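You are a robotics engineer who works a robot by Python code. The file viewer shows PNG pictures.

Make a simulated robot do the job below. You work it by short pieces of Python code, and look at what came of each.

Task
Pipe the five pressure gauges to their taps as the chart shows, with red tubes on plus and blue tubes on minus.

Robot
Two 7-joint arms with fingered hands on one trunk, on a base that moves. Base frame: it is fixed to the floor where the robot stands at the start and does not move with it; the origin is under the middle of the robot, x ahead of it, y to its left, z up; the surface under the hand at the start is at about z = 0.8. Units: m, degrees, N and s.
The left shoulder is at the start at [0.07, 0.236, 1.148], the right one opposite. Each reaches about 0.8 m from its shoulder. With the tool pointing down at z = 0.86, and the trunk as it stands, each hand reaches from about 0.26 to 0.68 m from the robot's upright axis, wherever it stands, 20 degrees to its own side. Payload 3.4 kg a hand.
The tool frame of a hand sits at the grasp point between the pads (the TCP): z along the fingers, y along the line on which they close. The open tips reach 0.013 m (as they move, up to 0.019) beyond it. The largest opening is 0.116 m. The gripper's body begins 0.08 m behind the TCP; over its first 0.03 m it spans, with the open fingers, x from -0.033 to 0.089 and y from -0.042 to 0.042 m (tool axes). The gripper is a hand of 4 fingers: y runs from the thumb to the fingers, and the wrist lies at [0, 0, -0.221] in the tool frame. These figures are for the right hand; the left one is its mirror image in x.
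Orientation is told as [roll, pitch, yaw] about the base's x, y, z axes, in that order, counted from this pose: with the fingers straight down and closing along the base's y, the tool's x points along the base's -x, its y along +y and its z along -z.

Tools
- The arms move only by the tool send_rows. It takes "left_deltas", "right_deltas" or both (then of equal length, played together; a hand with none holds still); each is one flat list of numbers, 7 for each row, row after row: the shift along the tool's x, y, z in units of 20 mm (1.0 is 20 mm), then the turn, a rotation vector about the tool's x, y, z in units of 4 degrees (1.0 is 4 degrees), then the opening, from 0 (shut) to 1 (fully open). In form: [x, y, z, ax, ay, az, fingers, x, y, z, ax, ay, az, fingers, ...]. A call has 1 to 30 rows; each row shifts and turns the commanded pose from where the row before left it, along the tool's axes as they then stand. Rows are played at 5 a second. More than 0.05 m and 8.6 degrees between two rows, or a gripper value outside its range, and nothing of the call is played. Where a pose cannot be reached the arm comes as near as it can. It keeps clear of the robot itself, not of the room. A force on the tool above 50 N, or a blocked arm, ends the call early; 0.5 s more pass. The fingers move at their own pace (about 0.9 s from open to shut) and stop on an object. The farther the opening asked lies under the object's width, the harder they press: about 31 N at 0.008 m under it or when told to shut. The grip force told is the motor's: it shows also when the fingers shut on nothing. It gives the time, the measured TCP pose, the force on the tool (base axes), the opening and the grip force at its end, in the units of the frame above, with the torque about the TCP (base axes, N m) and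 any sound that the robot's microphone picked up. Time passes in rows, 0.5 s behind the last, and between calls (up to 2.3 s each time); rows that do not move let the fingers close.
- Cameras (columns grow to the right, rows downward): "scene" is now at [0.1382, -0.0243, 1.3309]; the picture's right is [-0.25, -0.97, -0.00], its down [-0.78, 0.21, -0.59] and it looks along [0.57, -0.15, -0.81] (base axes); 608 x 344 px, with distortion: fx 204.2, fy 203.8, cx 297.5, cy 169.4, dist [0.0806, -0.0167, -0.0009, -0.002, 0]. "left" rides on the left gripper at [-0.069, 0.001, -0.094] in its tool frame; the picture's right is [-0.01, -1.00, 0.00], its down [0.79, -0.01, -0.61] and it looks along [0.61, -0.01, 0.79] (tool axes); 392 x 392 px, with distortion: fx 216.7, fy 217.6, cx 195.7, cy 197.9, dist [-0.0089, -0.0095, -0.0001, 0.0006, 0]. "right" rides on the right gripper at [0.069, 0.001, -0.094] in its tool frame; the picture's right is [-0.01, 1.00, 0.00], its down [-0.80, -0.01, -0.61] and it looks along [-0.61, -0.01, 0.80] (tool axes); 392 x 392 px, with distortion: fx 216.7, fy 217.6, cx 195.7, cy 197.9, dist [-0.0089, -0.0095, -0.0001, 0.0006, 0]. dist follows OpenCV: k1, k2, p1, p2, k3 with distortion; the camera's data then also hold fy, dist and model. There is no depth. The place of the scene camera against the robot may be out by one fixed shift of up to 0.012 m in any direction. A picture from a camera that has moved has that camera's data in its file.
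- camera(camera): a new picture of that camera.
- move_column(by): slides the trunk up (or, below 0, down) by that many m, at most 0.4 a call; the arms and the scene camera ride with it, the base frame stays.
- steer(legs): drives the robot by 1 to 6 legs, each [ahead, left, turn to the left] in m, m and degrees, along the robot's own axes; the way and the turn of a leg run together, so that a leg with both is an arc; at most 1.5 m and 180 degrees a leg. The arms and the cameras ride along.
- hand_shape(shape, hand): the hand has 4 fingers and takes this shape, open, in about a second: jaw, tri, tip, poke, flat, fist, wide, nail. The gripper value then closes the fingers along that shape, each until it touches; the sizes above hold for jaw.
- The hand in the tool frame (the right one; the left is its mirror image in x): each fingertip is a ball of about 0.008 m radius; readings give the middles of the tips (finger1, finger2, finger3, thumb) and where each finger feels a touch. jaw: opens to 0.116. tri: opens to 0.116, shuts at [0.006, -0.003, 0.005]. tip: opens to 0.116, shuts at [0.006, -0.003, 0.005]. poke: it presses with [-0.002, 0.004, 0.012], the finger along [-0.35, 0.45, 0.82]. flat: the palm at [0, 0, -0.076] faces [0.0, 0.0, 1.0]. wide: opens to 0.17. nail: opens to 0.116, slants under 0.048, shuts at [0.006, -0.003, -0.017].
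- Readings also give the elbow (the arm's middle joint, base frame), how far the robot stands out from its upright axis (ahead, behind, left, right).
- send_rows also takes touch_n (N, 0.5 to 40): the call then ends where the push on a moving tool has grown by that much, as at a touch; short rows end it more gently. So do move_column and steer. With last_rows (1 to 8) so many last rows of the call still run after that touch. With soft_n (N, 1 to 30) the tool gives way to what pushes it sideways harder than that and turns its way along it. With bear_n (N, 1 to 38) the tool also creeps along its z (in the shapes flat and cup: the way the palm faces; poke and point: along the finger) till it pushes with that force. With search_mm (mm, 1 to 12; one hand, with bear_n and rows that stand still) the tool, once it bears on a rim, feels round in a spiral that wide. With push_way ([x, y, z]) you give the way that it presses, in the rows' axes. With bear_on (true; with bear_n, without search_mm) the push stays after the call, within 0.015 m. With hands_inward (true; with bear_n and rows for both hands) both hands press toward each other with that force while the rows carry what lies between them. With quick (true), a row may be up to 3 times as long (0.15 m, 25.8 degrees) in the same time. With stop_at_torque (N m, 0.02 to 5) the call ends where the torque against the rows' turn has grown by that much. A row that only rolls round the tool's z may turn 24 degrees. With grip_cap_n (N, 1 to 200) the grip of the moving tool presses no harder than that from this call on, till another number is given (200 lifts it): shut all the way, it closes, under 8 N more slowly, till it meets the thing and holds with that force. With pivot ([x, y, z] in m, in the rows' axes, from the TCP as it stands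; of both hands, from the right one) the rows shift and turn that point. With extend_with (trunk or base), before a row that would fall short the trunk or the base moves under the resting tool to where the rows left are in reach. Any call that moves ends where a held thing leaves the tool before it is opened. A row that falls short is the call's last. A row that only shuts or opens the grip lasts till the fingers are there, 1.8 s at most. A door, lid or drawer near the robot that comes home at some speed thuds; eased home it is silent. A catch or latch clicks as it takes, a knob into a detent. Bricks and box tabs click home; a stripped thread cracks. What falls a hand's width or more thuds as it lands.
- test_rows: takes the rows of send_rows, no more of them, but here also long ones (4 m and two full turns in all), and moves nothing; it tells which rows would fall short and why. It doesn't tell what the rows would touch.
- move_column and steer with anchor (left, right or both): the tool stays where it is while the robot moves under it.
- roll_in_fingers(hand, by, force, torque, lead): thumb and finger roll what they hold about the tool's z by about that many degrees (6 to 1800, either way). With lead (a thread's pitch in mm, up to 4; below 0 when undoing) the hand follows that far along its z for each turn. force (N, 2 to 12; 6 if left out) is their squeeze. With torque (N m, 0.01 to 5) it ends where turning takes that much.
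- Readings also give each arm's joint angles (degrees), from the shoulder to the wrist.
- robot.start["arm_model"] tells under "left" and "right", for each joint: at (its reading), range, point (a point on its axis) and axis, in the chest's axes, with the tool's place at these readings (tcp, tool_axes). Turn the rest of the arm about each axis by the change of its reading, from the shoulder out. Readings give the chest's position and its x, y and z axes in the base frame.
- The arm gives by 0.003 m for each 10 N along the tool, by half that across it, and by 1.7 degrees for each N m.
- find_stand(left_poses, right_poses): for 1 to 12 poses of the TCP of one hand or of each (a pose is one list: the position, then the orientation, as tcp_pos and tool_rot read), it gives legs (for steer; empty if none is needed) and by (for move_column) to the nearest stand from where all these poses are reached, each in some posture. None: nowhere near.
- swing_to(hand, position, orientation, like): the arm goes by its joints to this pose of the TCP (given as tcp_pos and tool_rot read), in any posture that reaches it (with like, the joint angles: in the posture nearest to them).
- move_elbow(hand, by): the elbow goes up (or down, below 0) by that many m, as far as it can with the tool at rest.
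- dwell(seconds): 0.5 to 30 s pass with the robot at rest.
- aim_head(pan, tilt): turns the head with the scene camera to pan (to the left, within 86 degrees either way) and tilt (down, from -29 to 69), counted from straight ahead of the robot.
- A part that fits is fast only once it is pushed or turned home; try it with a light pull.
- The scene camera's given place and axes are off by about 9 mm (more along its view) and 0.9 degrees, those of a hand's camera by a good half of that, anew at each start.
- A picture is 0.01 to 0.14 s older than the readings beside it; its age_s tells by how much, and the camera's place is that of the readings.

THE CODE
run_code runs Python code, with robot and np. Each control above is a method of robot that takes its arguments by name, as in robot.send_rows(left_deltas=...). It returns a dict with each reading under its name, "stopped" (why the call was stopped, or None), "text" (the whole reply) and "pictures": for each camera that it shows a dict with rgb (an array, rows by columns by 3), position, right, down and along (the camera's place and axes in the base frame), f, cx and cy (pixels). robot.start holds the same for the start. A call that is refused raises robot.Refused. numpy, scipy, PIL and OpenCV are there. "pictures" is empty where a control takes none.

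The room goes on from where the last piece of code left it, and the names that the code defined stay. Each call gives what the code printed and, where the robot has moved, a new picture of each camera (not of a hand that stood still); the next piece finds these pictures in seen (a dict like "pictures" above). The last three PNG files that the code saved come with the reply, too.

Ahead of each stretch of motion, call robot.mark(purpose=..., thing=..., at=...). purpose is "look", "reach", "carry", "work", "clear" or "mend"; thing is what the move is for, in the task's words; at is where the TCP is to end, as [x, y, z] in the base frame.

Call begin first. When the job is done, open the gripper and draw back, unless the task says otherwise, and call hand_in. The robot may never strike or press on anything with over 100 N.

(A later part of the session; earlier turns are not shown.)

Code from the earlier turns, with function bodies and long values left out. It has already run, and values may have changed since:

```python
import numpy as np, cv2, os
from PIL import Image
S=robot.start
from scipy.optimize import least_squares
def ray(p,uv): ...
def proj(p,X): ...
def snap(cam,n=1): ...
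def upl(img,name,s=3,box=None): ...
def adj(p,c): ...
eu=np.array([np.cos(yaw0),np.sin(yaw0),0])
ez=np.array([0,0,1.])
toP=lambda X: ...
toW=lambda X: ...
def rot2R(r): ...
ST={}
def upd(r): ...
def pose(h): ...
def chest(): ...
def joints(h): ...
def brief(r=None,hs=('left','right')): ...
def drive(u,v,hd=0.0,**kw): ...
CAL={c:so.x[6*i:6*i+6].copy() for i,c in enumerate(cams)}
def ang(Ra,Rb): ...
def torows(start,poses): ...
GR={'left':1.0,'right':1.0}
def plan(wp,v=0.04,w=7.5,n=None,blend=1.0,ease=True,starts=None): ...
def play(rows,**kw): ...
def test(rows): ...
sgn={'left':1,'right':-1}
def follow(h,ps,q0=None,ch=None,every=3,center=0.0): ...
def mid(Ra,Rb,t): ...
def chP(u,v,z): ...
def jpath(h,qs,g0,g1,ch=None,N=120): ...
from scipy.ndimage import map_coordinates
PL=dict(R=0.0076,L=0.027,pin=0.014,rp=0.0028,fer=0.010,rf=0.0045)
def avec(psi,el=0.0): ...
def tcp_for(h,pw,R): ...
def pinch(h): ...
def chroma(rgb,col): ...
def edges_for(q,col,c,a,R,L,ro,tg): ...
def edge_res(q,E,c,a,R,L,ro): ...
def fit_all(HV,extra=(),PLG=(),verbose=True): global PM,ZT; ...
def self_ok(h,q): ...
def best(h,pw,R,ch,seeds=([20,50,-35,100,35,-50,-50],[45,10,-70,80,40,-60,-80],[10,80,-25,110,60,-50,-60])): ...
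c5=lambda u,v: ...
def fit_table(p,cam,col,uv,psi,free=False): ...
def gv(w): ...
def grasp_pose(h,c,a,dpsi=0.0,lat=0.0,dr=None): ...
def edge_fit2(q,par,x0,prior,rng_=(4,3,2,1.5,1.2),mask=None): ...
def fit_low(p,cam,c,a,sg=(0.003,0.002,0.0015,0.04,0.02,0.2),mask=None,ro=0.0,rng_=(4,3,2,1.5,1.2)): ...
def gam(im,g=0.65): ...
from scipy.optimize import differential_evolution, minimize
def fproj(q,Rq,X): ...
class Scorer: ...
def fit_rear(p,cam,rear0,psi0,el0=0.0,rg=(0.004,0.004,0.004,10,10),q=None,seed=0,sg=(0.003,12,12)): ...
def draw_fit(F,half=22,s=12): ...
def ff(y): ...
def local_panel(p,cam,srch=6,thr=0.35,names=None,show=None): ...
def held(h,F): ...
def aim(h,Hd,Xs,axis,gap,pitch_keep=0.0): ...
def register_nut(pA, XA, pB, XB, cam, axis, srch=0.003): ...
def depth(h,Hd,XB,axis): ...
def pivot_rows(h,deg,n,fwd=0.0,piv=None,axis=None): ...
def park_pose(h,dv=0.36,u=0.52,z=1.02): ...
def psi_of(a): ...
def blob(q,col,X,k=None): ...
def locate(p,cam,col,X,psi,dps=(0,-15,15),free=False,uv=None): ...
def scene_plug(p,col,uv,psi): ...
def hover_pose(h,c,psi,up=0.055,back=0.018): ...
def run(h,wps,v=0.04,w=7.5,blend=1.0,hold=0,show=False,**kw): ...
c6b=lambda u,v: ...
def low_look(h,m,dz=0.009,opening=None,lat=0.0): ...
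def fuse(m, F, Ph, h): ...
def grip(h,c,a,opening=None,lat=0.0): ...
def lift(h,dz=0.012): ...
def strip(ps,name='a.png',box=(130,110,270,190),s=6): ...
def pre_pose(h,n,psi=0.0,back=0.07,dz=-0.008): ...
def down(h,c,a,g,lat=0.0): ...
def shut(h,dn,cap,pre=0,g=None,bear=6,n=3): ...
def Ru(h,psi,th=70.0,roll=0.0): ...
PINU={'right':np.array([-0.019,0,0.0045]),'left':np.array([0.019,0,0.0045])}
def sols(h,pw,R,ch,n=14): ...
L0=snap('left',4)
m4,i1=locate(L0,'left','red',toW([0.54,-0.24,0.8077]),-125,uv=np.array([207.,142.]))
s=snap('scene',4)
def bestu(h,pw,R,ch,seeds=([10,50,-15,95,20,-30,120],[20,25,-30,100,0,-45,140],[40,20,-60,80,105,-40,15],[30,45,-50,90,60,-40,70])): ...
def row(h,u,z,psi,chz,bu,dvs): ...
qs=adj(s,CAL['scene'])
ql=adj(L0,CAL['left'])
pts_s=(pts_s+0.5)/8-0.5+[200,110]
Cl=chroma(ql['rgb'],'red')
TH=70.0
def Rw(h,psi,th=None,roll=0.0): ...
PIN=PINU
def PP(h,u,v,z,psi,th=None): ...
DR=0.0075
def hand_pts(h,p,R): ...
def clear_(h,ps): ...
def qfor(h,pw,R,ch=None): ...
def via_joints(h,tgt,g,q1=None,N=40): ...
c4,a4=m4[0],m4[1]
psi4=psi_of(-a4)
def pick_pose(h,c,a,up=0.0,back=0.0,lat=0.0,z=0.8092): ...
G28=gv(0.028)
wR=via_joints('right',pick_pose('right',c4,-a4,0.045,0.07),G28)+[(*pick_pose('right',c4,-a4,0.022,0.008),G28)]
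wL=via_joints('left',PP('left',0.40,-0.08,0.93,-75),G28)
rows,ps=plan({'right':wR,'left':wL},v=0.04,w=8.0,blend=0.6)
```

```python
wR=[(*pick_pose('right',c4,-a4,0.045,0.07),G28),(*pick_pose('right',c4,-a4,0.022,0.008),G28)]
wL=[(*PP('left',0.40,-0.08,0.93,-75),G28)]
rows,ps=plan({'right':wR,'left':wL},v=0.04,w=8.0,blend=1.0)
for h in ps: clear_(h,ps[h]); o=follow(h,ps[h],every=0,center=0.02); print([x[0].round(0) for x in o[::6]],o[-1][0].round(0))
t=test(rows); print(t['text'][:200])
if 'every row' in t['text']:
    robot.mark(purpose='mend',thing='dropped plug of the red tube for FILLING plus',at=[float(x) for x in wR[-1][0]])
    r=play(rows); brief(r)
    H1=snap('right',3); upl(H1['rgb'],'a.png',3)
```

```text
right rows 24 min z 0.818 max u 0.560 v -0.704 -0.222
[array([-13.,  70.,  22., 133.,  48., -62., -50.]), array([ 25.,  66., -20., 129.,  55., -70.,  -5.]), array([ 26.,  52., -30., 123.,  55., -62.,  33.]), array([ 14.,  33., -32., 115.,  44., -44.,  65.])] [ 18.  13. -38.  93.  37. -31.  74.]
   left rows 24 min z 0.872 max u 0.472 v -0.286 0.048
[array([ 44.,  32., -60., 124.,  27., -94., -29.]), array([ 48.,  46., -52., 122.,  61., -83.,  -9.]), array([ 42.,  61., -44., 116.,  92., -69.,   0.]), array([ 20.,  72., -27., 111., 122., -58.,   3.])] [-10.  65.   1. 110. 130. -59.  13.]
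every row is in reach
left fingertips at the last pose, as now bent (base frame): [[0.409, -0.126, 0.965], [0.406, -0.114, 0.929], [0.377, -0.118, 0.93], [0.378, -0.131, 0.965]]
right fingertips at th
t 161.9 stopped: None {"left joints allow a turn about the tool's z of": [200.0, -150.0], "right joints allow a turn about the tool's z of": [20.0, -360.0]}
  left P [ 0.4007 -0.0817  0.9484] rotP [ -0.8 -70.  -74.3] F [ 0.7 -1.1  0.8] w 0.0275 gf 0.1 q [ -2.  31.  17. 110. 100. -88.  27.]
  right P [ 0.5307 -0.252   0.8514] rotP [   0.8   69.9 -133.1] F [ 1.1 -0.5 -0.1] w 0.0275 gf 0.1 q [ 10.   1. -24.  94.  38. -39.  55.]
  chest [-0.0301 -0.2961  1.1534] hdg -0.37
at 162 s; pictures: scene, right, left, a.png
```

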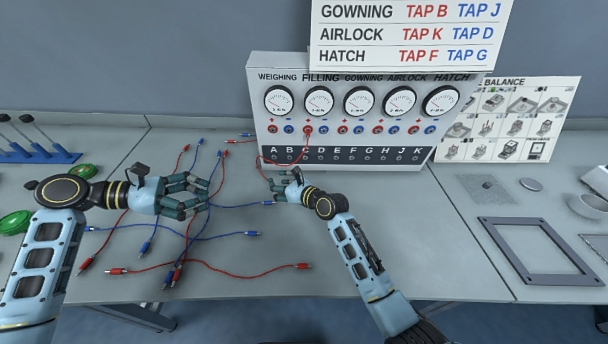

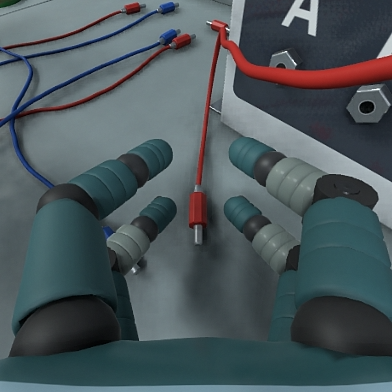

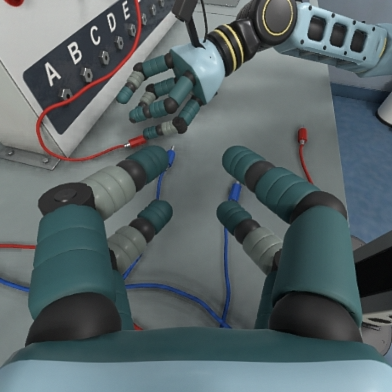

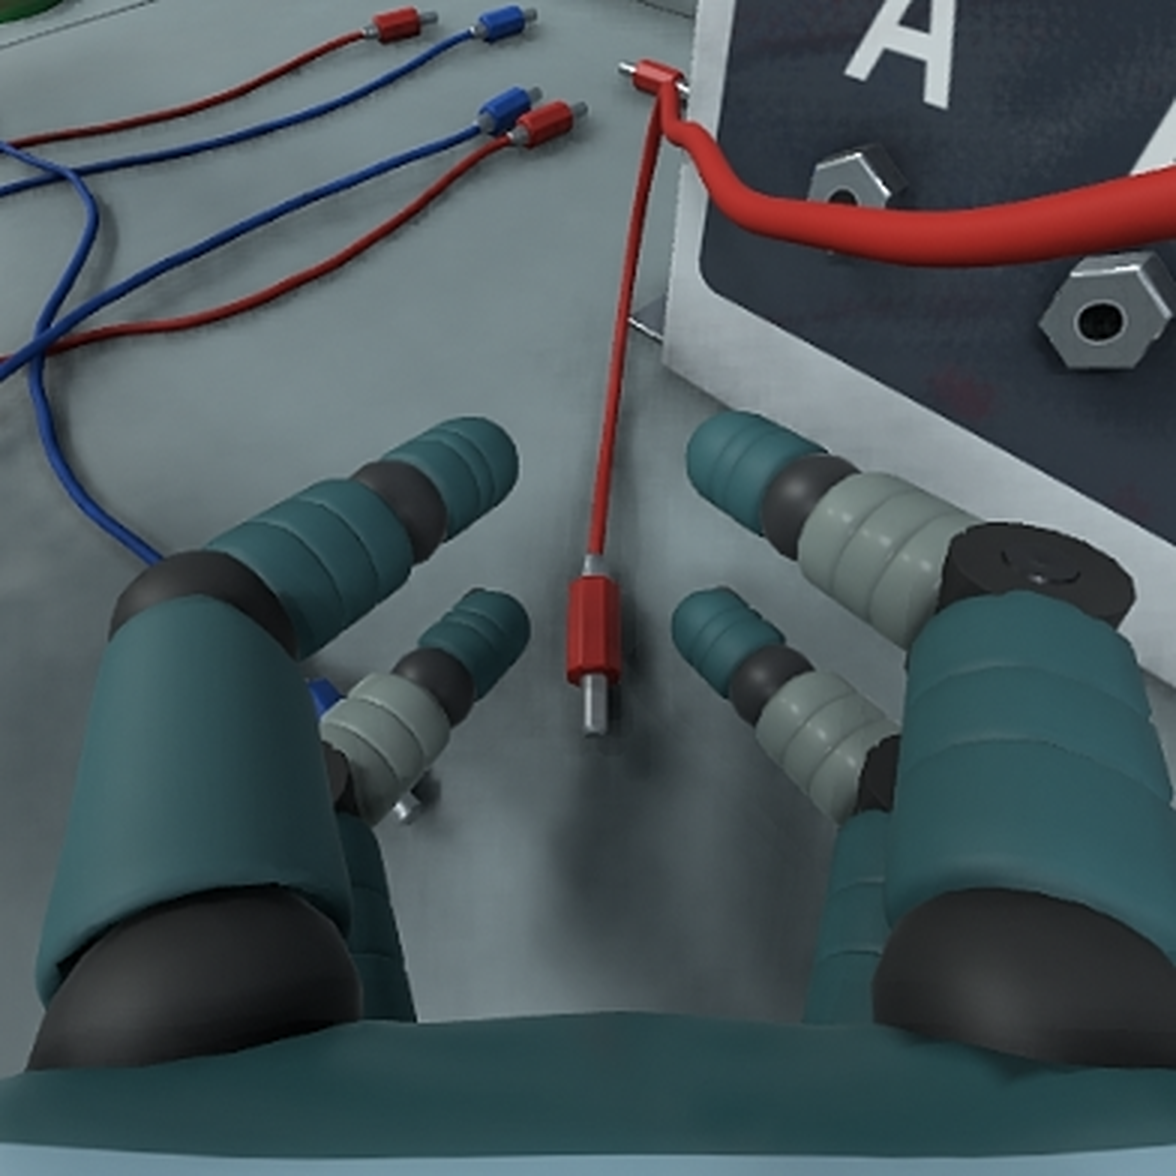

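```python
m,i1=locate(H1,'right','red',c4,-134,dps=(0,-5,5))
Image.fromarray(i1).save('a.png')
tp,Rg=pick_pose('right',m[0],-m[1]); print(toP(tp-pose('right')[0]),ang(Rg,pose('right')[1]),ST['right_fingertips'])
q=adj(H1,CAL['right']); p,R=pose('right'); T=p+np.array(ST['right_fingertips'])@R.T; print(proj(q,T)*3+1)
```

```text
plug [ 0.5386 -0.2463  0.8076] psi -134.3 el 0.0 roll -7.5 rms 0.10 fr 0.89 blob off 3 px
[ 0.006   0.0037 -0.0228] 0.6037051077147946 [[0.0187, 0.0218, 0.0052], [-0.0198, 0.0213, 0.0047], [-0.019, -0.0217, 0.0045], [0.0181, -0.0228, 0.0054]]
[[708.8723 450.7789]
 [688.1472 625.1455]
 [479.8606 624.8589]
 [449.625  456.7099]]
at 162 s; pictures: a.png
```

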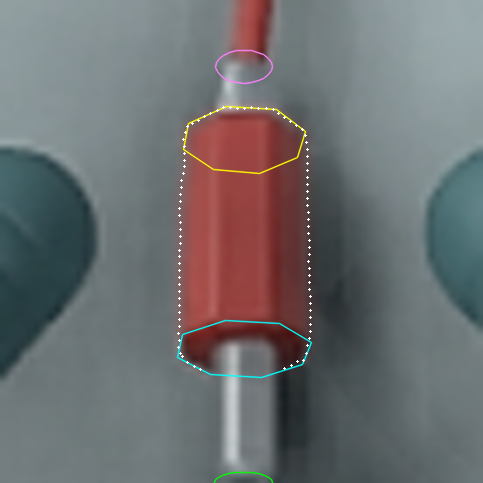

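```python
def tip_fit(pic,h,tips=None,pr=None,show=None):
    q=adj(pic,CAL[h]); p,R=pr or pose(h); T=p+np.array(ST[h+'_fingertips'] if tips is None else tips)@R.T; U=proj(q,T); f=np.sqrt(pic['rgb'].astype(np.float32))*16; out=[]
    for X,u in zip(T,U):
        d=np.linalg.norm(X-q['position']); r0=0.0075*q['f']/d; side=1 if u[0]<196 else -1
        an=np.radians(np.linspace(-95,55,31)); D=np.c_[side*np.cos(an),np.sin(an)]
        def sc_(x):
            A=x[:2]+D*(x[2]-0.9); B=x[:2]+D*(x[2]+0.9)
            g=lambda P_:np.stack([map_coordinates(f[...,k],[P_[:,1],P_[:,0]],order=1) for k in range(3)],-1)
            v=np.linalg.norm(g(A)-g(B),axis=1); return -np.mean(v/(v+30))
        s_=differential_evolution(sc_,[(u[0]-9,u[0]+9),(u[1]-7,u[1]+7),(r0*0.8,r0*1.2)],seed=1,tol=1e-4,popsize=20,maxiter=60)
        out.append((X,s_.x)); print('   pred',u.round(1),'obs',s_.x[:2].round(1),'r mm %.1f'%(s_.x[2]*d/q['f']*1000),'score %.2f'%-s_.fun,'off mm',((s_.x[:2]-u)*d/q['f']*1000).round(1))
    return out
oR=tip_fit(H1,'right'); HL=snap('left',3); oL=tip_fit(HL,'left')
ims=[]
for pic,o in((H1,oR),(HL,oL)):
    im=cv2.resize(gam(pic['rgb'][120:250,130:270]),None,fx=6,fy=6,interpolation=cv2.INTER_CUBIC)
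    for X,x in o: cv2.circle(im,(int((x[0]-130+.5)*6),int((x[1]-120+.5)*6)),int(x[2]*6),(255,255,0),1,cv2.LINE_AA)
    ims.append(im)
Image.fromarray(np.hstack(ims)).save('a.png')
p,R=pose('right'); print(R.T@(H1['position']-p),R.T@H1['right'],R.T@H1['along'])
```

```text
pred [236.  149.9] obs [244.8 153. ] r mm 8.9 score 0.62 off mm [4.7 1.6]
   pred [229. 208.] obs [236.1 209. ] r mm 8.2 score 0.69 off mm [4.4 0.6]
   pred [159.6 208. ] obs [163.2 209.5] r mm 8.2 score 0.77 off mm [2.2 1. ]
   pred [149.5 151.9] obs [156.3 154.4] r mm 8.7 score 0.81 off mm [3.7 1.3]
   pred [154.3 154.6] obs [153.5 159.9] r mm 8.2 score 0.55 off mm [-0.4  2.9]
   pred [160.5 209.5] obs [160.6 211.7] r mm 7.6 score 0.70 off mm [0.  1.4]
   pred [228.9 209.6] obs [226.6 212. ] r mm 7.0 score 0.74 off mm [-1.4  1.6]
   pred [238.9 155.3] obs [236.6 160.1] r mm 8.3 score 0.75 off mm [-1.2  2.6]
[ 0.0698  0.0019 -0.0945] [-0.0089  1.      0.0011] [-0.608  -0.0062  0.794 ]
at 162 s; pictures: a.png
```

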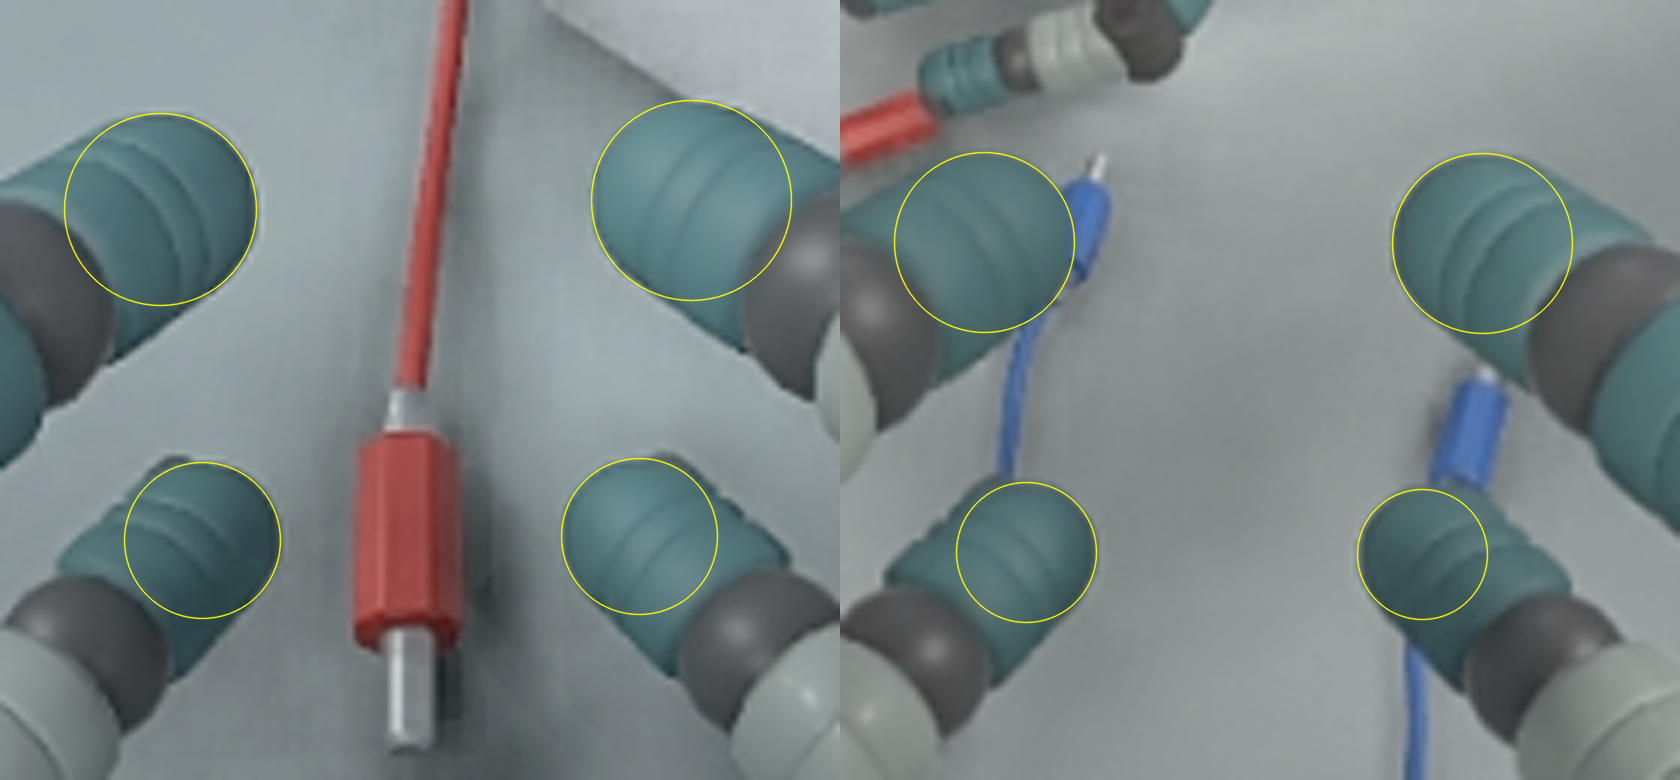

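```python
for h in('right','left'):
    for k in range(2):
        r=robot.camera(camera=h); pic=r['pictures'][h]
        if k==0: print([x for x in r if x!='text'])
        if h+'_tcp_pos' in r:
            p=np.array(r[h+'_tcp_pos']); R=rot2R(r[h+'_tool_rot']); print(h,p,r[h+'_tool_rot'],r.get(h+'_fingertips'))
        else: p,R=pose(h)
        print(h,pic['position'],(R.T@(pic['position']-p)).round(4),(R.T@pic['right']).round(4),(R.T@pic['along']).round(4))
    print(ST[h+'_tcp_pos'],ST[h+'_tool_rot'],seen[h]['position'])
    p=np.array(S[h+'_tcp_pos']); R=rot2R(S[h+'_tool_rot']); pic=S['pictures'][h]; print(' start',(R.T@(pic['position']-p)).round(4),(R.T@pic['right']).round(4),(R.T@pic['along']).round(4))
```

```text
['stopped', 'taken', 'pictures']
right [ 0.4581 -0.342   0.9494] [ 0.0698  0.0019 -0.0945] [-0.0089  1.      0.0011] [-0.608  -0.0062  0.794 ]
right [ 0.4581 -0.342   0.9494] [ 0.0698  0.0019 -0.0945] [-0.0089  1.      0.0011] [-0.608  -0.0062  0.794 ]
[0.506, -0.2984, 0.8514] [0.8, 69.9, -138.2] [ 0.4581 -0.342   0.9494]
 start [ 0.0682 -0.0015 -0.0951] [-0.0091  1.     -0.0004] [-0.6057 -0.0052  0.7957]
['stopped', 'taken', 'pictures']
left [ 0.3817 -0.0519  1.0446] [-0.0678  0.0008 -0.095 ] [-0.0098 -0.9999  0.0003] [ 0.608  -0.0057  0.794 ]
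left [ 0.3817 -0.0519  1.0446] [-0.0678  0.0008 -0.095 ] [-0.0098 -0.9999  0.0003] [ 0.608  -0.0057  0.794 ]
[0.3918, -0.1172, 0.9484] [-0.8, -70.0, -79.4] [ 0.3817 -0.0519  1.0446]
 start [-0.0685  0.0011 -0.0951] [-0.0082 -1.      0.0007] [ 0.6078 -0.0043  0.7941]
at 162 s; pictures: none, as the robot has not moved
```

```python
def _he(t,r,a):
    a=np.array(a,float); a/=np.linalg.norm(a); r=np.array(r,float); r-=a*(r@a); r/=np.linalg.norm(r); return np.array(t),np.array([r,np.cross(a,r),a]).T
HE={'right':_he([0.069,0.001,-0.094],[-0.009,1,0.0],[-0.607,-0.0055,0.795]),'left':_he([-0.069,0.001,-0.094],[-0.009,-1,0.0],[0.6075,-0.005,0.7945])}
def tie(pic,h):
    p,R=pose(h); pic=dict(pic); pic['position']=p+R@HE[h][0]; pic['right'],pic['down'],pic['along']=(R@HE[h][1]).T; pic['pose']=(p,R); pic['tips']=np.array(ST[h+'_fingertips']); return pic
snap0=snap
def snap(cam,n=1):
    p=snap0(cam,n); return tie(p,cam) if cam!='scene' else p
H1=tie(H1,'right'); HL=tie(HL,'left')
CAL0={k:v.copy() for k,v in CAL.items()}
for h,pic,o in(('right',H1,oR),('left',HL,oL)):
    p,R=pose(h); w=ST[h+'_grip_width']; T=np.array(ST[h+'_fingertips']); sx=-sgn[h]
    N=np.array([[.019*sx,w/2+.008,.0048],[-.019*sx,w/2+.008,.0048],[-.019*sx,-w/2-.008,.0048],[.019*sx,-w/2-.008,.0048]]); T=0.5*(T+N); X=p+T@R.T
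    O=np.array([x for _,x in o]); side=np.where(O[:,0]<196,1,-1)
    def res_(c):
        q=adj(pic,np.r_[c[:3],CAL0[h][3:]]); U=proj(q,X); rr_=c[3]*q['f']/np.linalg.norm(X-q['position'],axis=1)
        e1=(U[:,0]+side*rr_)-(O[:,0]+side*O[:,2]); e2=(U[:,1]-rr_*0.7)-(O[:,1]-O[:,2]*0.7)
        return np.r_[e1/0.6,e2/0.6,(c[:3]-CAL0[h][:3])/[0.004,0.002,0.0015],(c[3]-0.008)/0.0005]
    s_=least_squares(res_,np.r_[CAL0[h][:3],0.008],x_scale=0.001); print(h,CAL0[h][:3],'->',s_.x.round(4),(s_.fun[:8]*0.6).round(1))
    globals()['cal_'+h]=s_.x
```

```text
right [-0.0001  0.0039 -0.0013] -> [-0.0027  0.003  -0.0024  0.0077] [ 0.1 -0.3  1.2 -0.9  0.   0.3  0.  -0.4]
left [-0.0005  0.0004 -0.0057] -> [ 0.0006 -0.0002 -0.0072  0.008 ] [-0.1  0.1 -0.2  0.2 -0.5  0.6 -0.1  0. ]
at 162 s; pictures: none, as the robot has not moved
```

```python
CAL['right']=np.r_[cal_right[:3],CAL0['right'][3:]]; CAL['left']=np.r_[cal_left[:3],CAL0['left'][3:]]
m,i1=locate(H1,'right','red',c4,-134,dps=(0,-5,5))
def descend(h,c,a,w=0.019,lat=0.0,z=0.8095):
    tp,Rg=pick_pose(h,c,a,lat=lat,z=z); p,R=pose(h); g=gv(w)
    ps=[(p+(tp-p)*[0.7,0.7,0.3],mid(R,Rg,0.7),GR[h]*0.6+g*0.4),(p+(tp-p)*[1,1,0.7],Rg,g),(tp,Rg,g)]
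    r=play({h:torows((p,R),ps)}); print('  down: pinch',toP(pinch(h)),'F',toP(r[h+'_contact_force']).round(1),r.get(h+'_touch'),r['stopped'])
    return [float(v) for v in Rg.T@np.array([0,0,-1.])]
def rep(h,r,tag=''):
    print('  %s pinch'%tag,toP(pinch(h)),'F',toP(r[h+'_contact_force']).round(1),'gf',r[h+'_finger_force'],'w',r[h+'_grip_width'],'tips',r[h+'_fingertips'],'touch',r.get(h+'_touch'),r['stopped'],r.get('heard'))
dn=descend('right',m[0],-m[1])
P1=snap('right',2)
r=play({'right':np.array([[0,0,0,0,0,0,gv(0.016)],[0,0,0,0,0,0,gv(0.016)]])},bear_n=5,push_way=dn); rep('right',r,'bear')
P2=snap('right',2)
strip([P1,P2],box=(140,130,260,260),s=6)
```

```text
plug [ 0.5368 -0.2433  0.8077] psi -134.4 el 0.0 roll -8.3 rms 0.10 fr 0.89 blob off 2 px
  down: pinch [ 0.5342 -0.2454  0.8095] F [-0.3 -0.8 -0.6] None None
  bear pinch [ 0.5315 -0.2475  0.8068] F [-0.3 -0.7  3.9] gf 0.1 w 0.0173 tips [[0.0192, 0.0157, 0.0052], [-0.0186, 0.0161, 0.0044], [-0.019, -0.0147, 0.0038], [0.0175, -0.0163, 0.0043]] touch [None, [-0.0238, 0.0167, 0.0119], [-0.0243, -0.0159, 0.0127], None] None None
at 164 s; pictures: scene, right, a.png
```

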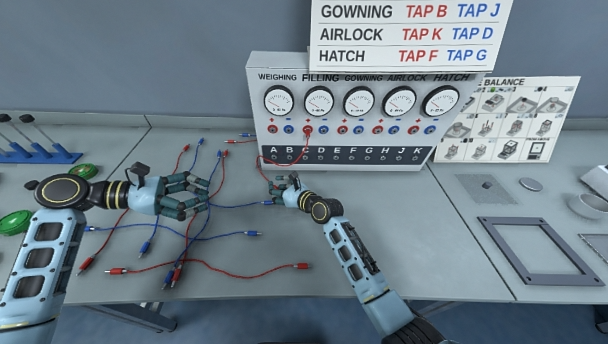

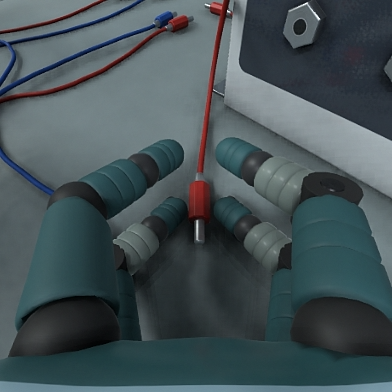

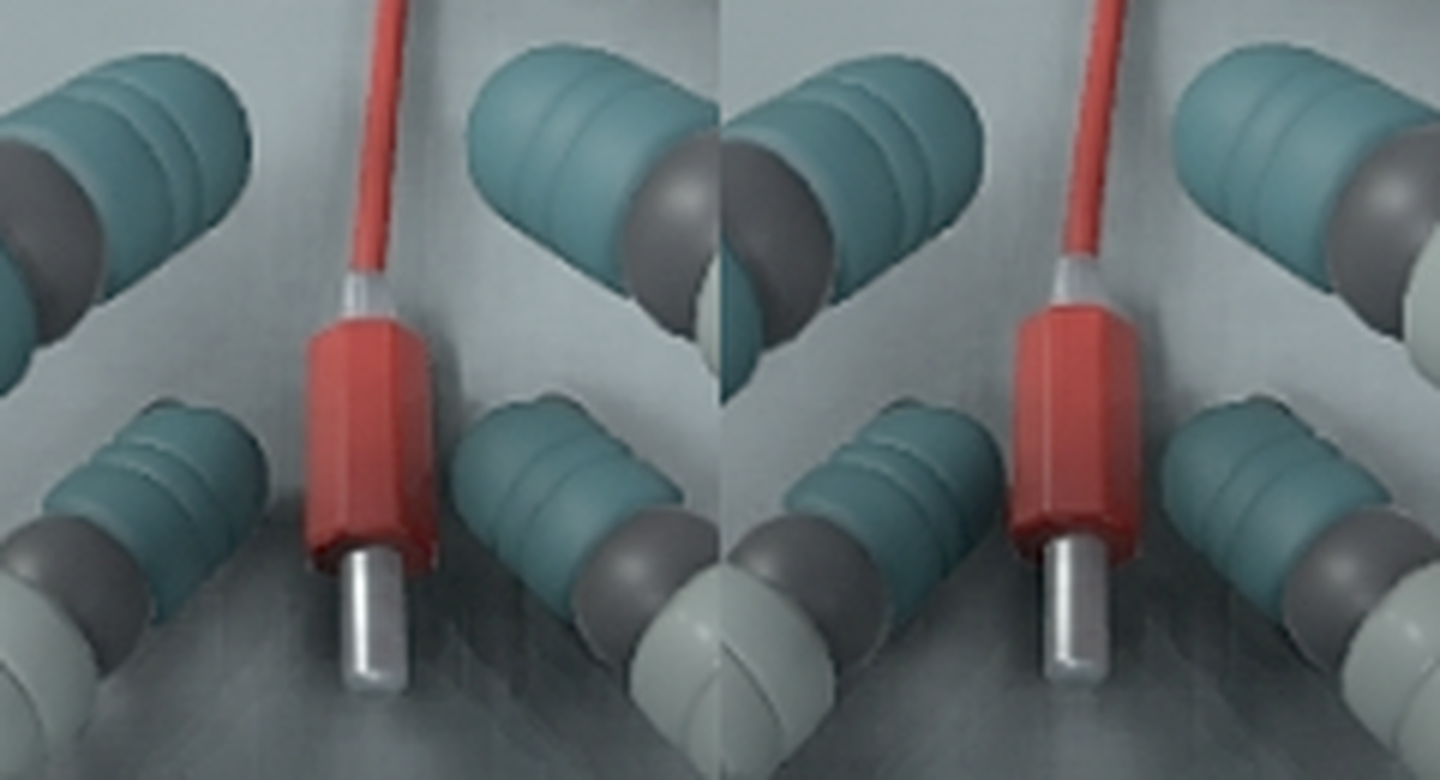

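```python
r=play({'right':np.zeros((3,7))},bear_n=5,push_way=dn,grip_cap_n=14); rep('right',r,'shut')
P3=snap('right',2)
p,R=pose('right'); r=play({'right':torows((p,R),[(p+[0,0,0.004],R,0),(p+[0,0,0.012],R,0)])},grip_cap_n=22); rep('right',r,'lift')
P4=snap('right',2)
strip([P3,P4],box=(140,130,260,260),s=6)
```

```text
shut pinch [ 0.5325 -0.247   0.8074] F [0.  0.7 5.2] gf 14.0 w 0.0024 tips [[0.0187, 0.0045, 0.0031], [-0.0186, 0.0121, 0.0041], [-0.0187, -0.0108, 0.0045], [0.0179, -0.006, 0.0037]] touch [None, [-0.0198, 0.0068, 0.0054], [-0.0207, -0.0076, 0.0061], None] None None
  lift pinch [ 0.5318 -0.2464  0.8156] F [ 0.8 -0.5  0.4] gf 22.1 w 0.0027 tips [[0.0187, 0.0045, 0.0031], [-0.0192, 0.0117, 0.005], [-0.0187, -0.0108, 0.0045], [0.0179, -0.0053, 0.0033]] touch [None, [-0.0192, 0.0062, 0.0038], [-0.0197, -0.0058, 0.0052], None] None None
at 167 s; pictures: scene, right, a.png
```

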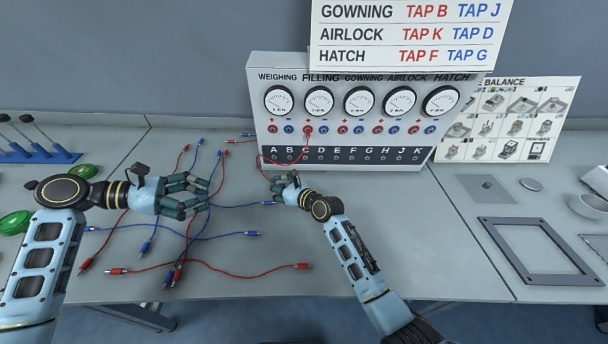

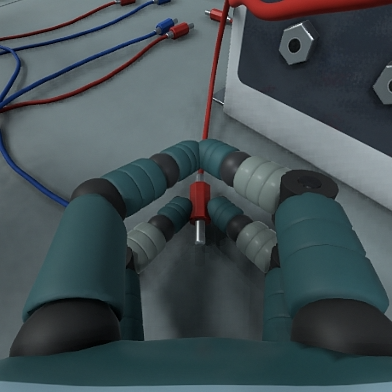

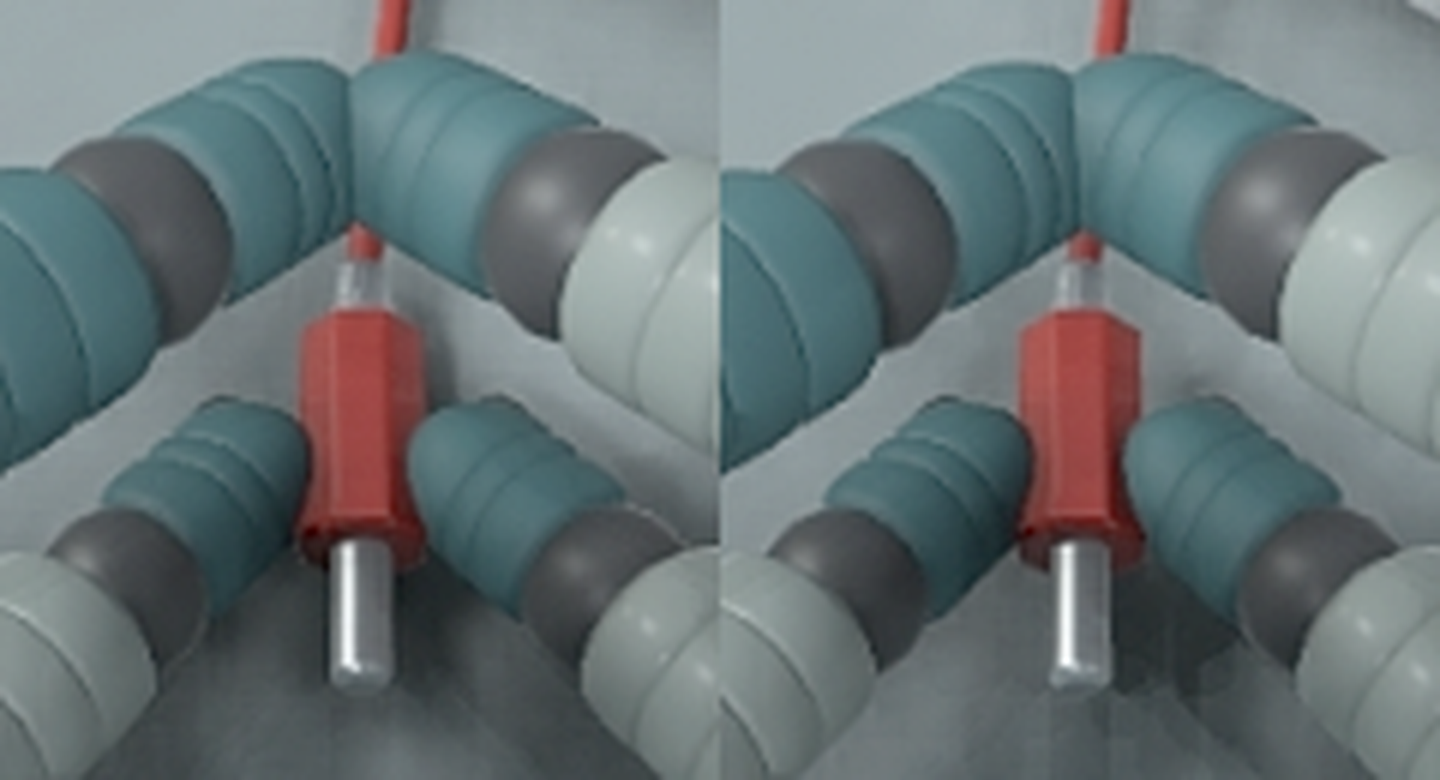

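```python
robot.mark(purpose='mend',thing='plug of the red tube, drawn out to the free bench',at=[float(x) for x in PP('right',0.405,-0.53,0.81,105)[0]])
r=upd(robot.move_column(by=0.04))
r=run('right',[(*PP('right',0.405,-0.43,0.835,105),0.0)],v=0.035,w=7); rep('right',r)
r=drive(-0.03,-0.40); brief(r); rep('right',r)
s=snap('scene',3); upl(s['rgb'][90:300,170:450],'a.png',5); HL=snap('left',2); upl(HL['rgb'],'b.png',2)
```

```text
pinch [ 0.4058 -0.43    0.8339] F [-0.8 -1.  -0.6] gf 22.0 w 0.0027 tips [[0.0187, 0.0045, 0.0031], [-0.0192, 0.0117, 0.005], [-0.0187, -0.0108, 0.0045], [0.0179, -0.0053, 0.0033]] touch [None, [-0.0187, 0.0061, 0.0041], [-0.0189, -0.0057, 0.0051], None] None None
t 173.6 stopped: None {'right_touch': [None, [-0.0187, 0.0055, 0.004], [-0.019, -0.0062, 0.005], None]}
  left P [ 0.4016 -0.185   0.9874] rotP [ -0.9 -70.  -74. ] F [-0.   0.1  0.8] w 0.0275 gf 0.0 q [ -2.  31.  17. 110. 100. -88.  27.]
  right P [ 0.4051 -0.5321  0.8531] rotP [  0.   70.2 -74.9] F [ 0.   0.7 -0.3] w 0.0027 gf 22.1 q [ 23.  29. -22.  70. 104. -95.  -7.]
  chest [-0.03   -0.4005  1.192 ] hdg -0.37
   pinch [ 0.4057 -0.5342  0.8337] F [ 0.   0.7 -0.3] gf 22.1 w 0.0027 tips [[0.0187, 0.0045, 0.0031], [-0.0192, 0.0117, 0.005], [-0.0187, -0.0108, 0.0045], [0.0179, -0.0053, 0.0033]] touch [None, [-0.0187, 0.0055, 0.004], [-0.019, -0.0062, 0.005], None] None None
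at 174 s; pictures: scene, right, left, a.png, b.png
```

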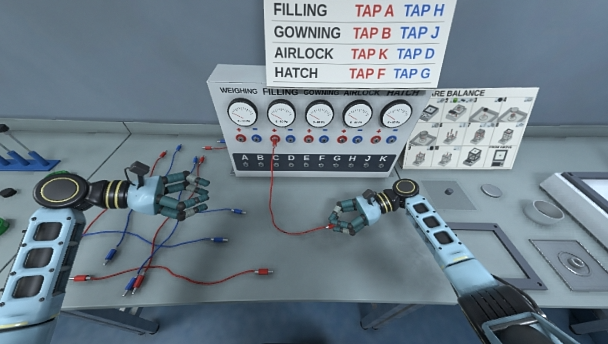

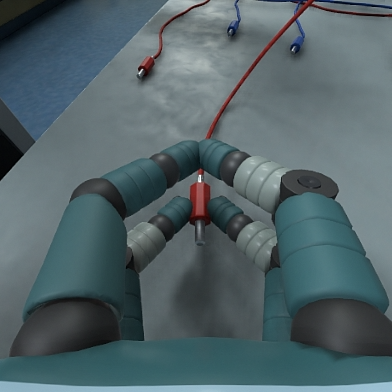

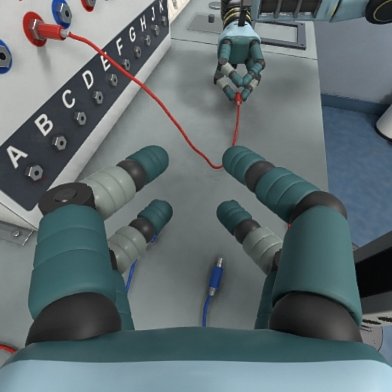

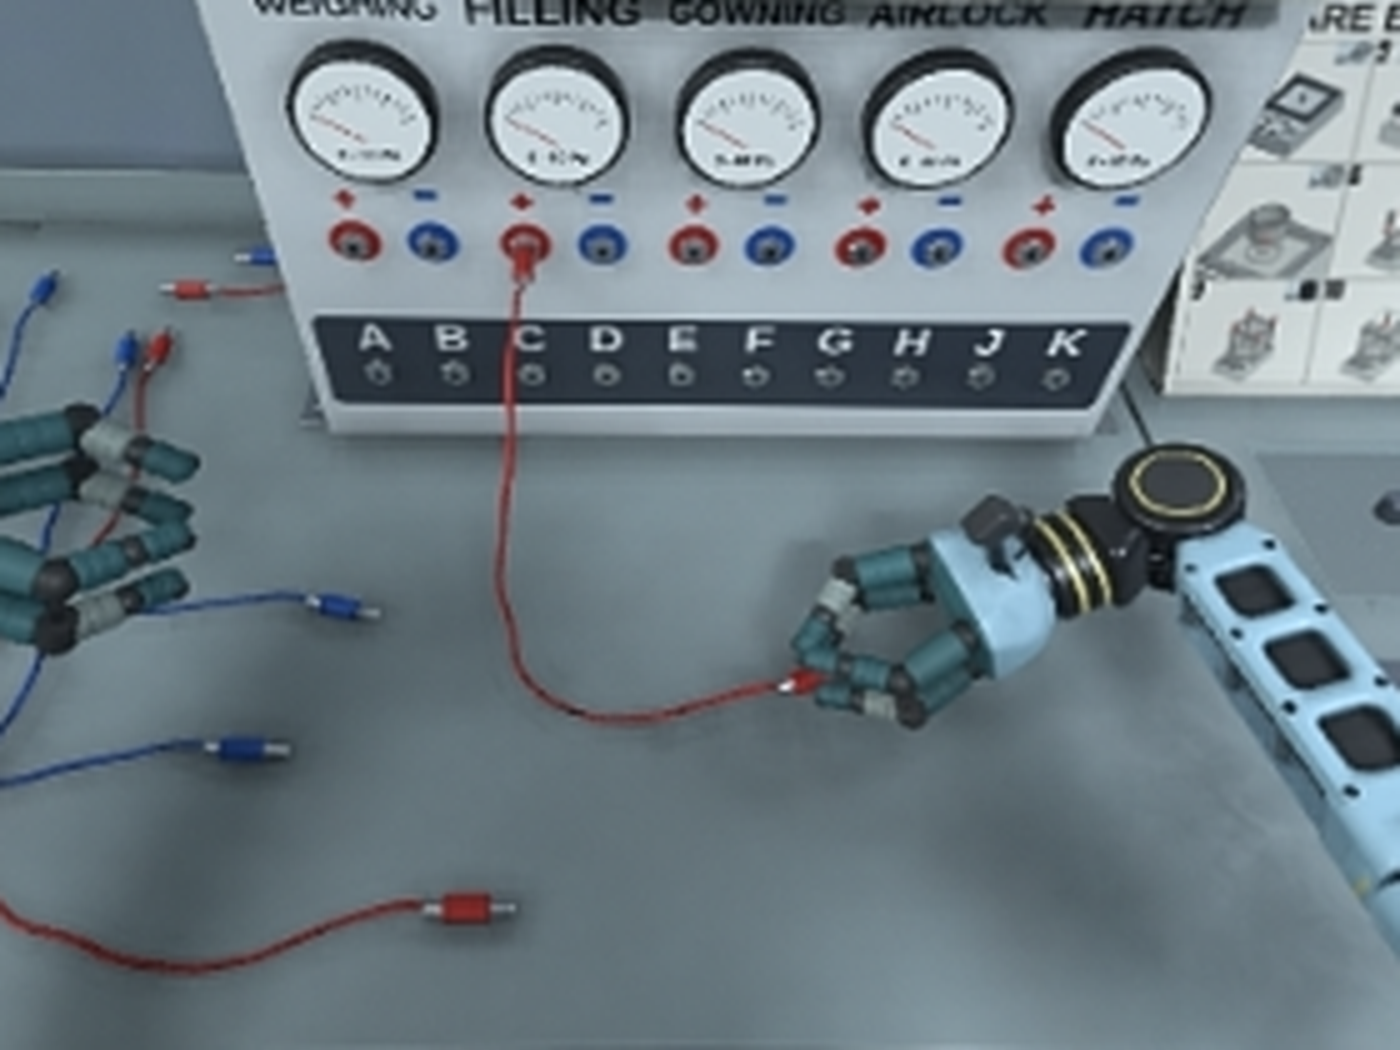

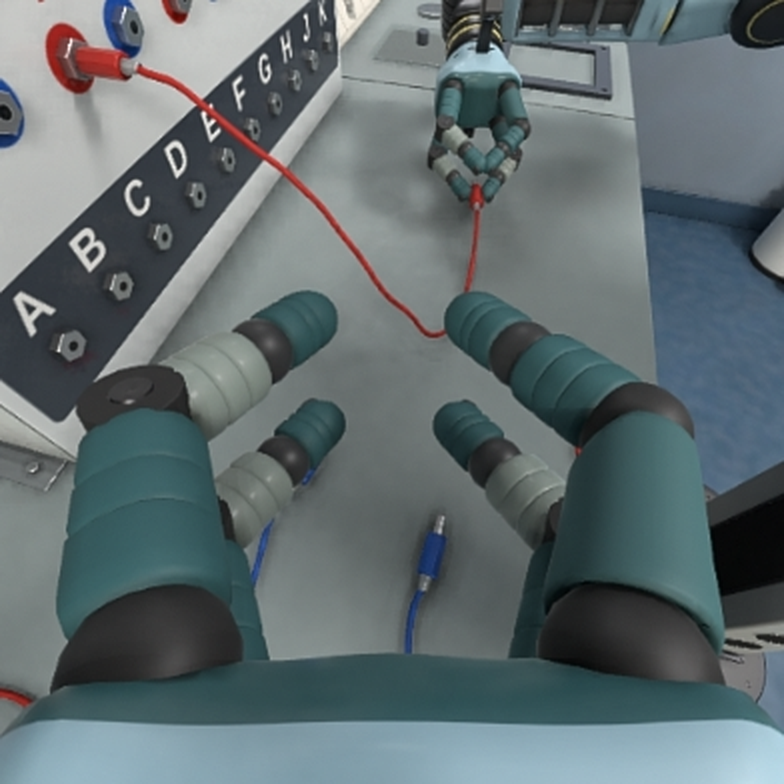

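```python
TH=72.0
aR=avec(np.radians(-75)); cR=pinch('right')-aR*(PL['L']/2-DR); cR[2]=0.8077
robot.mark(purpose='reach',thing='second plug of the red tube for FILLING plus',at=[float(x) for x in pick_pose('left',cR,aR)[0]])
p,R=pose('right'); tgt=p+[0,0,0.8085-pinch('right')[2]]
wL=[(*pick_pose('left',cR,aR,0.06,0.13),G28),(*pick_pose('left',cR,aR,0.026,0.045),G28)]
rows,ps=plan({'right':[(tgt,R,0.0)],'left':wL},v=0.04,w=7.5); clear_('left',ps['left']); t=test(rows); print(t['text'][:60])
assert 'every row' in t['text']
r=play(rows); rep('right',r); rep('left',r)
robot.mark(purpose='clear',thing='plug of the red tube, handed to the left hand',at=[float(x) for x in PP('right',0.43,-0.68,0.93,70)[0]])
p,R=pose('right'); g=gv(0.026)
rows,ps=plan({'right':[(p-R[:,2]*0.012+[0,0,0.02],R,g),(*PP('right',0.43,-0.68,0.93,70),G28)]},v=0.04)
rows['right']=np.r_[[[0,0,0,0,0,0,g]]*2,rows['right']]; rows['right'][2:,6]=g
r=play(rows); brief(r)
H1=snap('left',3); m,i1=locate(H1,'left','red',cR,-75,dps=(0,-12,12)); Image.fromarray(i1).save('a.png')
```

```text
left rows 11 min z 0.822 max u 0.443 v -0.508 -0.066
every row is in reach
left fingertips at the last pose, as n
   pinch [ 0.4058 -0.5355  0.8074] F [0.6 0.1 0.5] gf 22.3 w 0.0027 tips [[0.0187, 0.0045, 0.0031], [-0.0192, 0.0117, 0.005], [-0.0187, -0.0108, 0.0045], [0.0179, -0.0053, 0.0033]] touch [None, [-0.0191, 0.0052, 0.004], [-0.0197, -0.0053, 0.0056], None] None None
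   pinch [ 0.3897 -0.4807  0.8364] F [0.6 0.1 0.3] gf 0.1 w 0.0278 tips [[-0.0189, 0.0222, 0.0042], [0.019, 0.0222, 0.0042], [0.0195, -0.0213, 0.0053], [-0.0187, -0.0225, 0.0049]] touch None None None
t 180.6 stopped: None {"right joints allow a turn about the tool's z of": [180.0, -190.0]}
  left P [ 0.3904 -0.4823  0.8557] rotP [ -0.4 -72.1 -74.9] F [-0.6  0.3  0.4] w 0.0278 gf 0.0 q [ -3.   3. -22. 101.  65. -58.  21.]
  right P [ 0.4316 -0.6778  0.9519] rotP [   0.5   72.  -109.5] F [ 0.1  0.4 -0.5] w 0.0258 gf 0.0 q [ -2.  45.  10.  95. 114. -78.  13.]
  chest [-0.0301 -0.403   1.1905] hdg -0.37
  plug [ 0.4081 -0.5285  0.8077] psi -80.1 el -0.0 roll -9.3 rms 0.10 fr 0.82 blob off 4 px
at 181 s; pictures: scene, right, left, a.png
```

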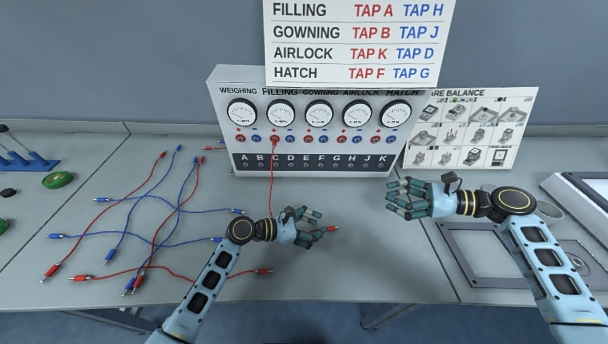

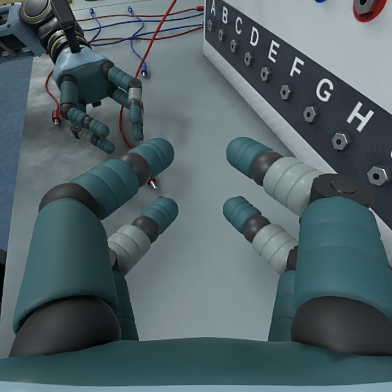

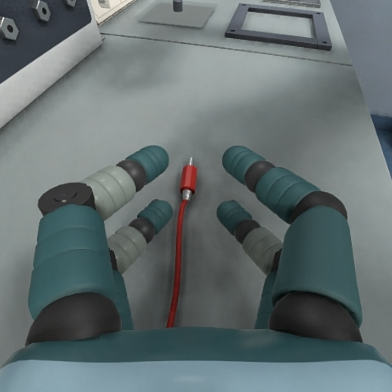

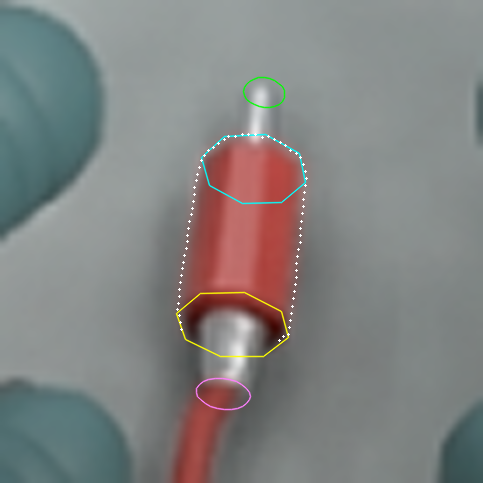

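```python
def descend(h,c,a,w=0.018,lat=0.0,z=0.8092):
    tp,Rg=pick_pose(h,c,a,lat=lat,z=z); p,R=pose(h); g=gv(w)
    rows,ps=plan({h:[(tp+[0,0,0.013]+(p-tp)*[0.12,0.12,0],Rg,max(g,GR[h]-0.04)),(tp,Rg,g)]},v=0.017,w=5,blend=0.8)
    r=play(rows); print('  down: pinch',toP(pinch(h)),'F',toP(r[h+'_contact_force']).round(1),r.get(h+'_touch'),r['stopped'],len(rows[h]),'rows')
    return [float(v) for v in Rg.T@np.array([0,0,-1.])]
def relpos(h,m):
    a=m[1]; d=pinch(h)-(m[0]-a*PL['L']/2); p,R=pose(h); print('  pinch from rear: along %.4f lat %.4f up %.4f  yaw off %.1f'%(d@a,d@np.cross(ez,a),d[2],np.degrees(np.arcsin(R[:,1]@a))))
dn=descend('left',m[0],m[1])
P1=snap('left',2); m1,i1=locate(P1,'left','red',m[0],psi_of(m[1]),dps=(0,)); relpos('left',m1); Image.fromarray(i1).save('a.png')
```

```text
down: pinch [ 0.4072 -0.5241  0.8093] F [-0.1 -0.8 -0.7] None None 5 rows
  plug [ 0.4082 -0.5285  0.8079] psi -81.0 el -0.1 roll 0.7 rms 0.29 fr 0.79 blob off 3 px
  pinch from rear: along 0.0080 lat -0.0003 up 0.0014  yaw off -1.2
at 182 s; pictures: scene, left, a.png
```

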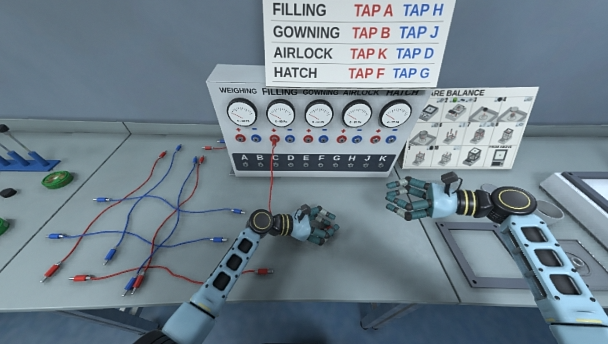

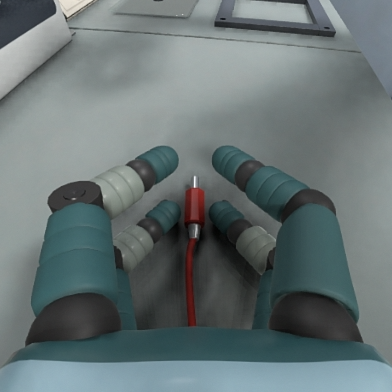

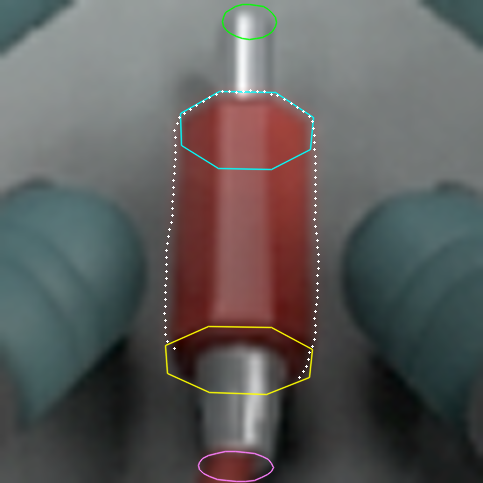

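```python
GS=gv(0.004)
def take(h,dn,gs=GS,cap=14):
    g=GR[h]; r=play({h:np.array([[0]*6+[g]]*3+[[0]*6+[gs]]*2)},bear_n=5,push_way=dn,grip_cap_n=cap); rep(h,r,'shut'); return r
r=take('left',dn); P3=snap('left',2)
p,R=pose('left'); r=play({'left':torows((p,R),[(p+[0,0,0.004],R,GS),(p+[0,0,0.012],R,GS)])},grip_cap_n=22); rep('left',r,'lift')
P4=snap('left',2)
strip([P3,P4],box=(135,130,255,260),s=6)
```

```text
shut pinch [ 0.4073 -0.5249  0.8078] F [-1.7  0.3  5.8] gf 0.1 w 0.0042 tips [[-0.0192, 0.0097, 0.005], [0.0187, 0.0125, 0.0052], [0.0186, -0.0127, 0.0064], [-0.0193, -0.0105, 0.0049]] touch [None, [0.0212, 0.0093, 0.0076], [0.0219, -0.0117, 0.0117], None] None None
  lift pinch [ 0.4086 -0.524   0.8184] F [-0.8 -0.3 -1.3] gf 0.0 w 0.0041 tips [[-0.0193, 0.0101, 0.0038], [0.019, 0.0134, 0.0065], [0.0191, -0.0112, 0.0051], [-0.0193, -0.0105, 0.0049]] touch [None, [0.0185, 0.0067, 0.0061], [0.0193, -0.0063, 0.0053], None] None None
at 186 s; pictures: scene, left, a.png
```

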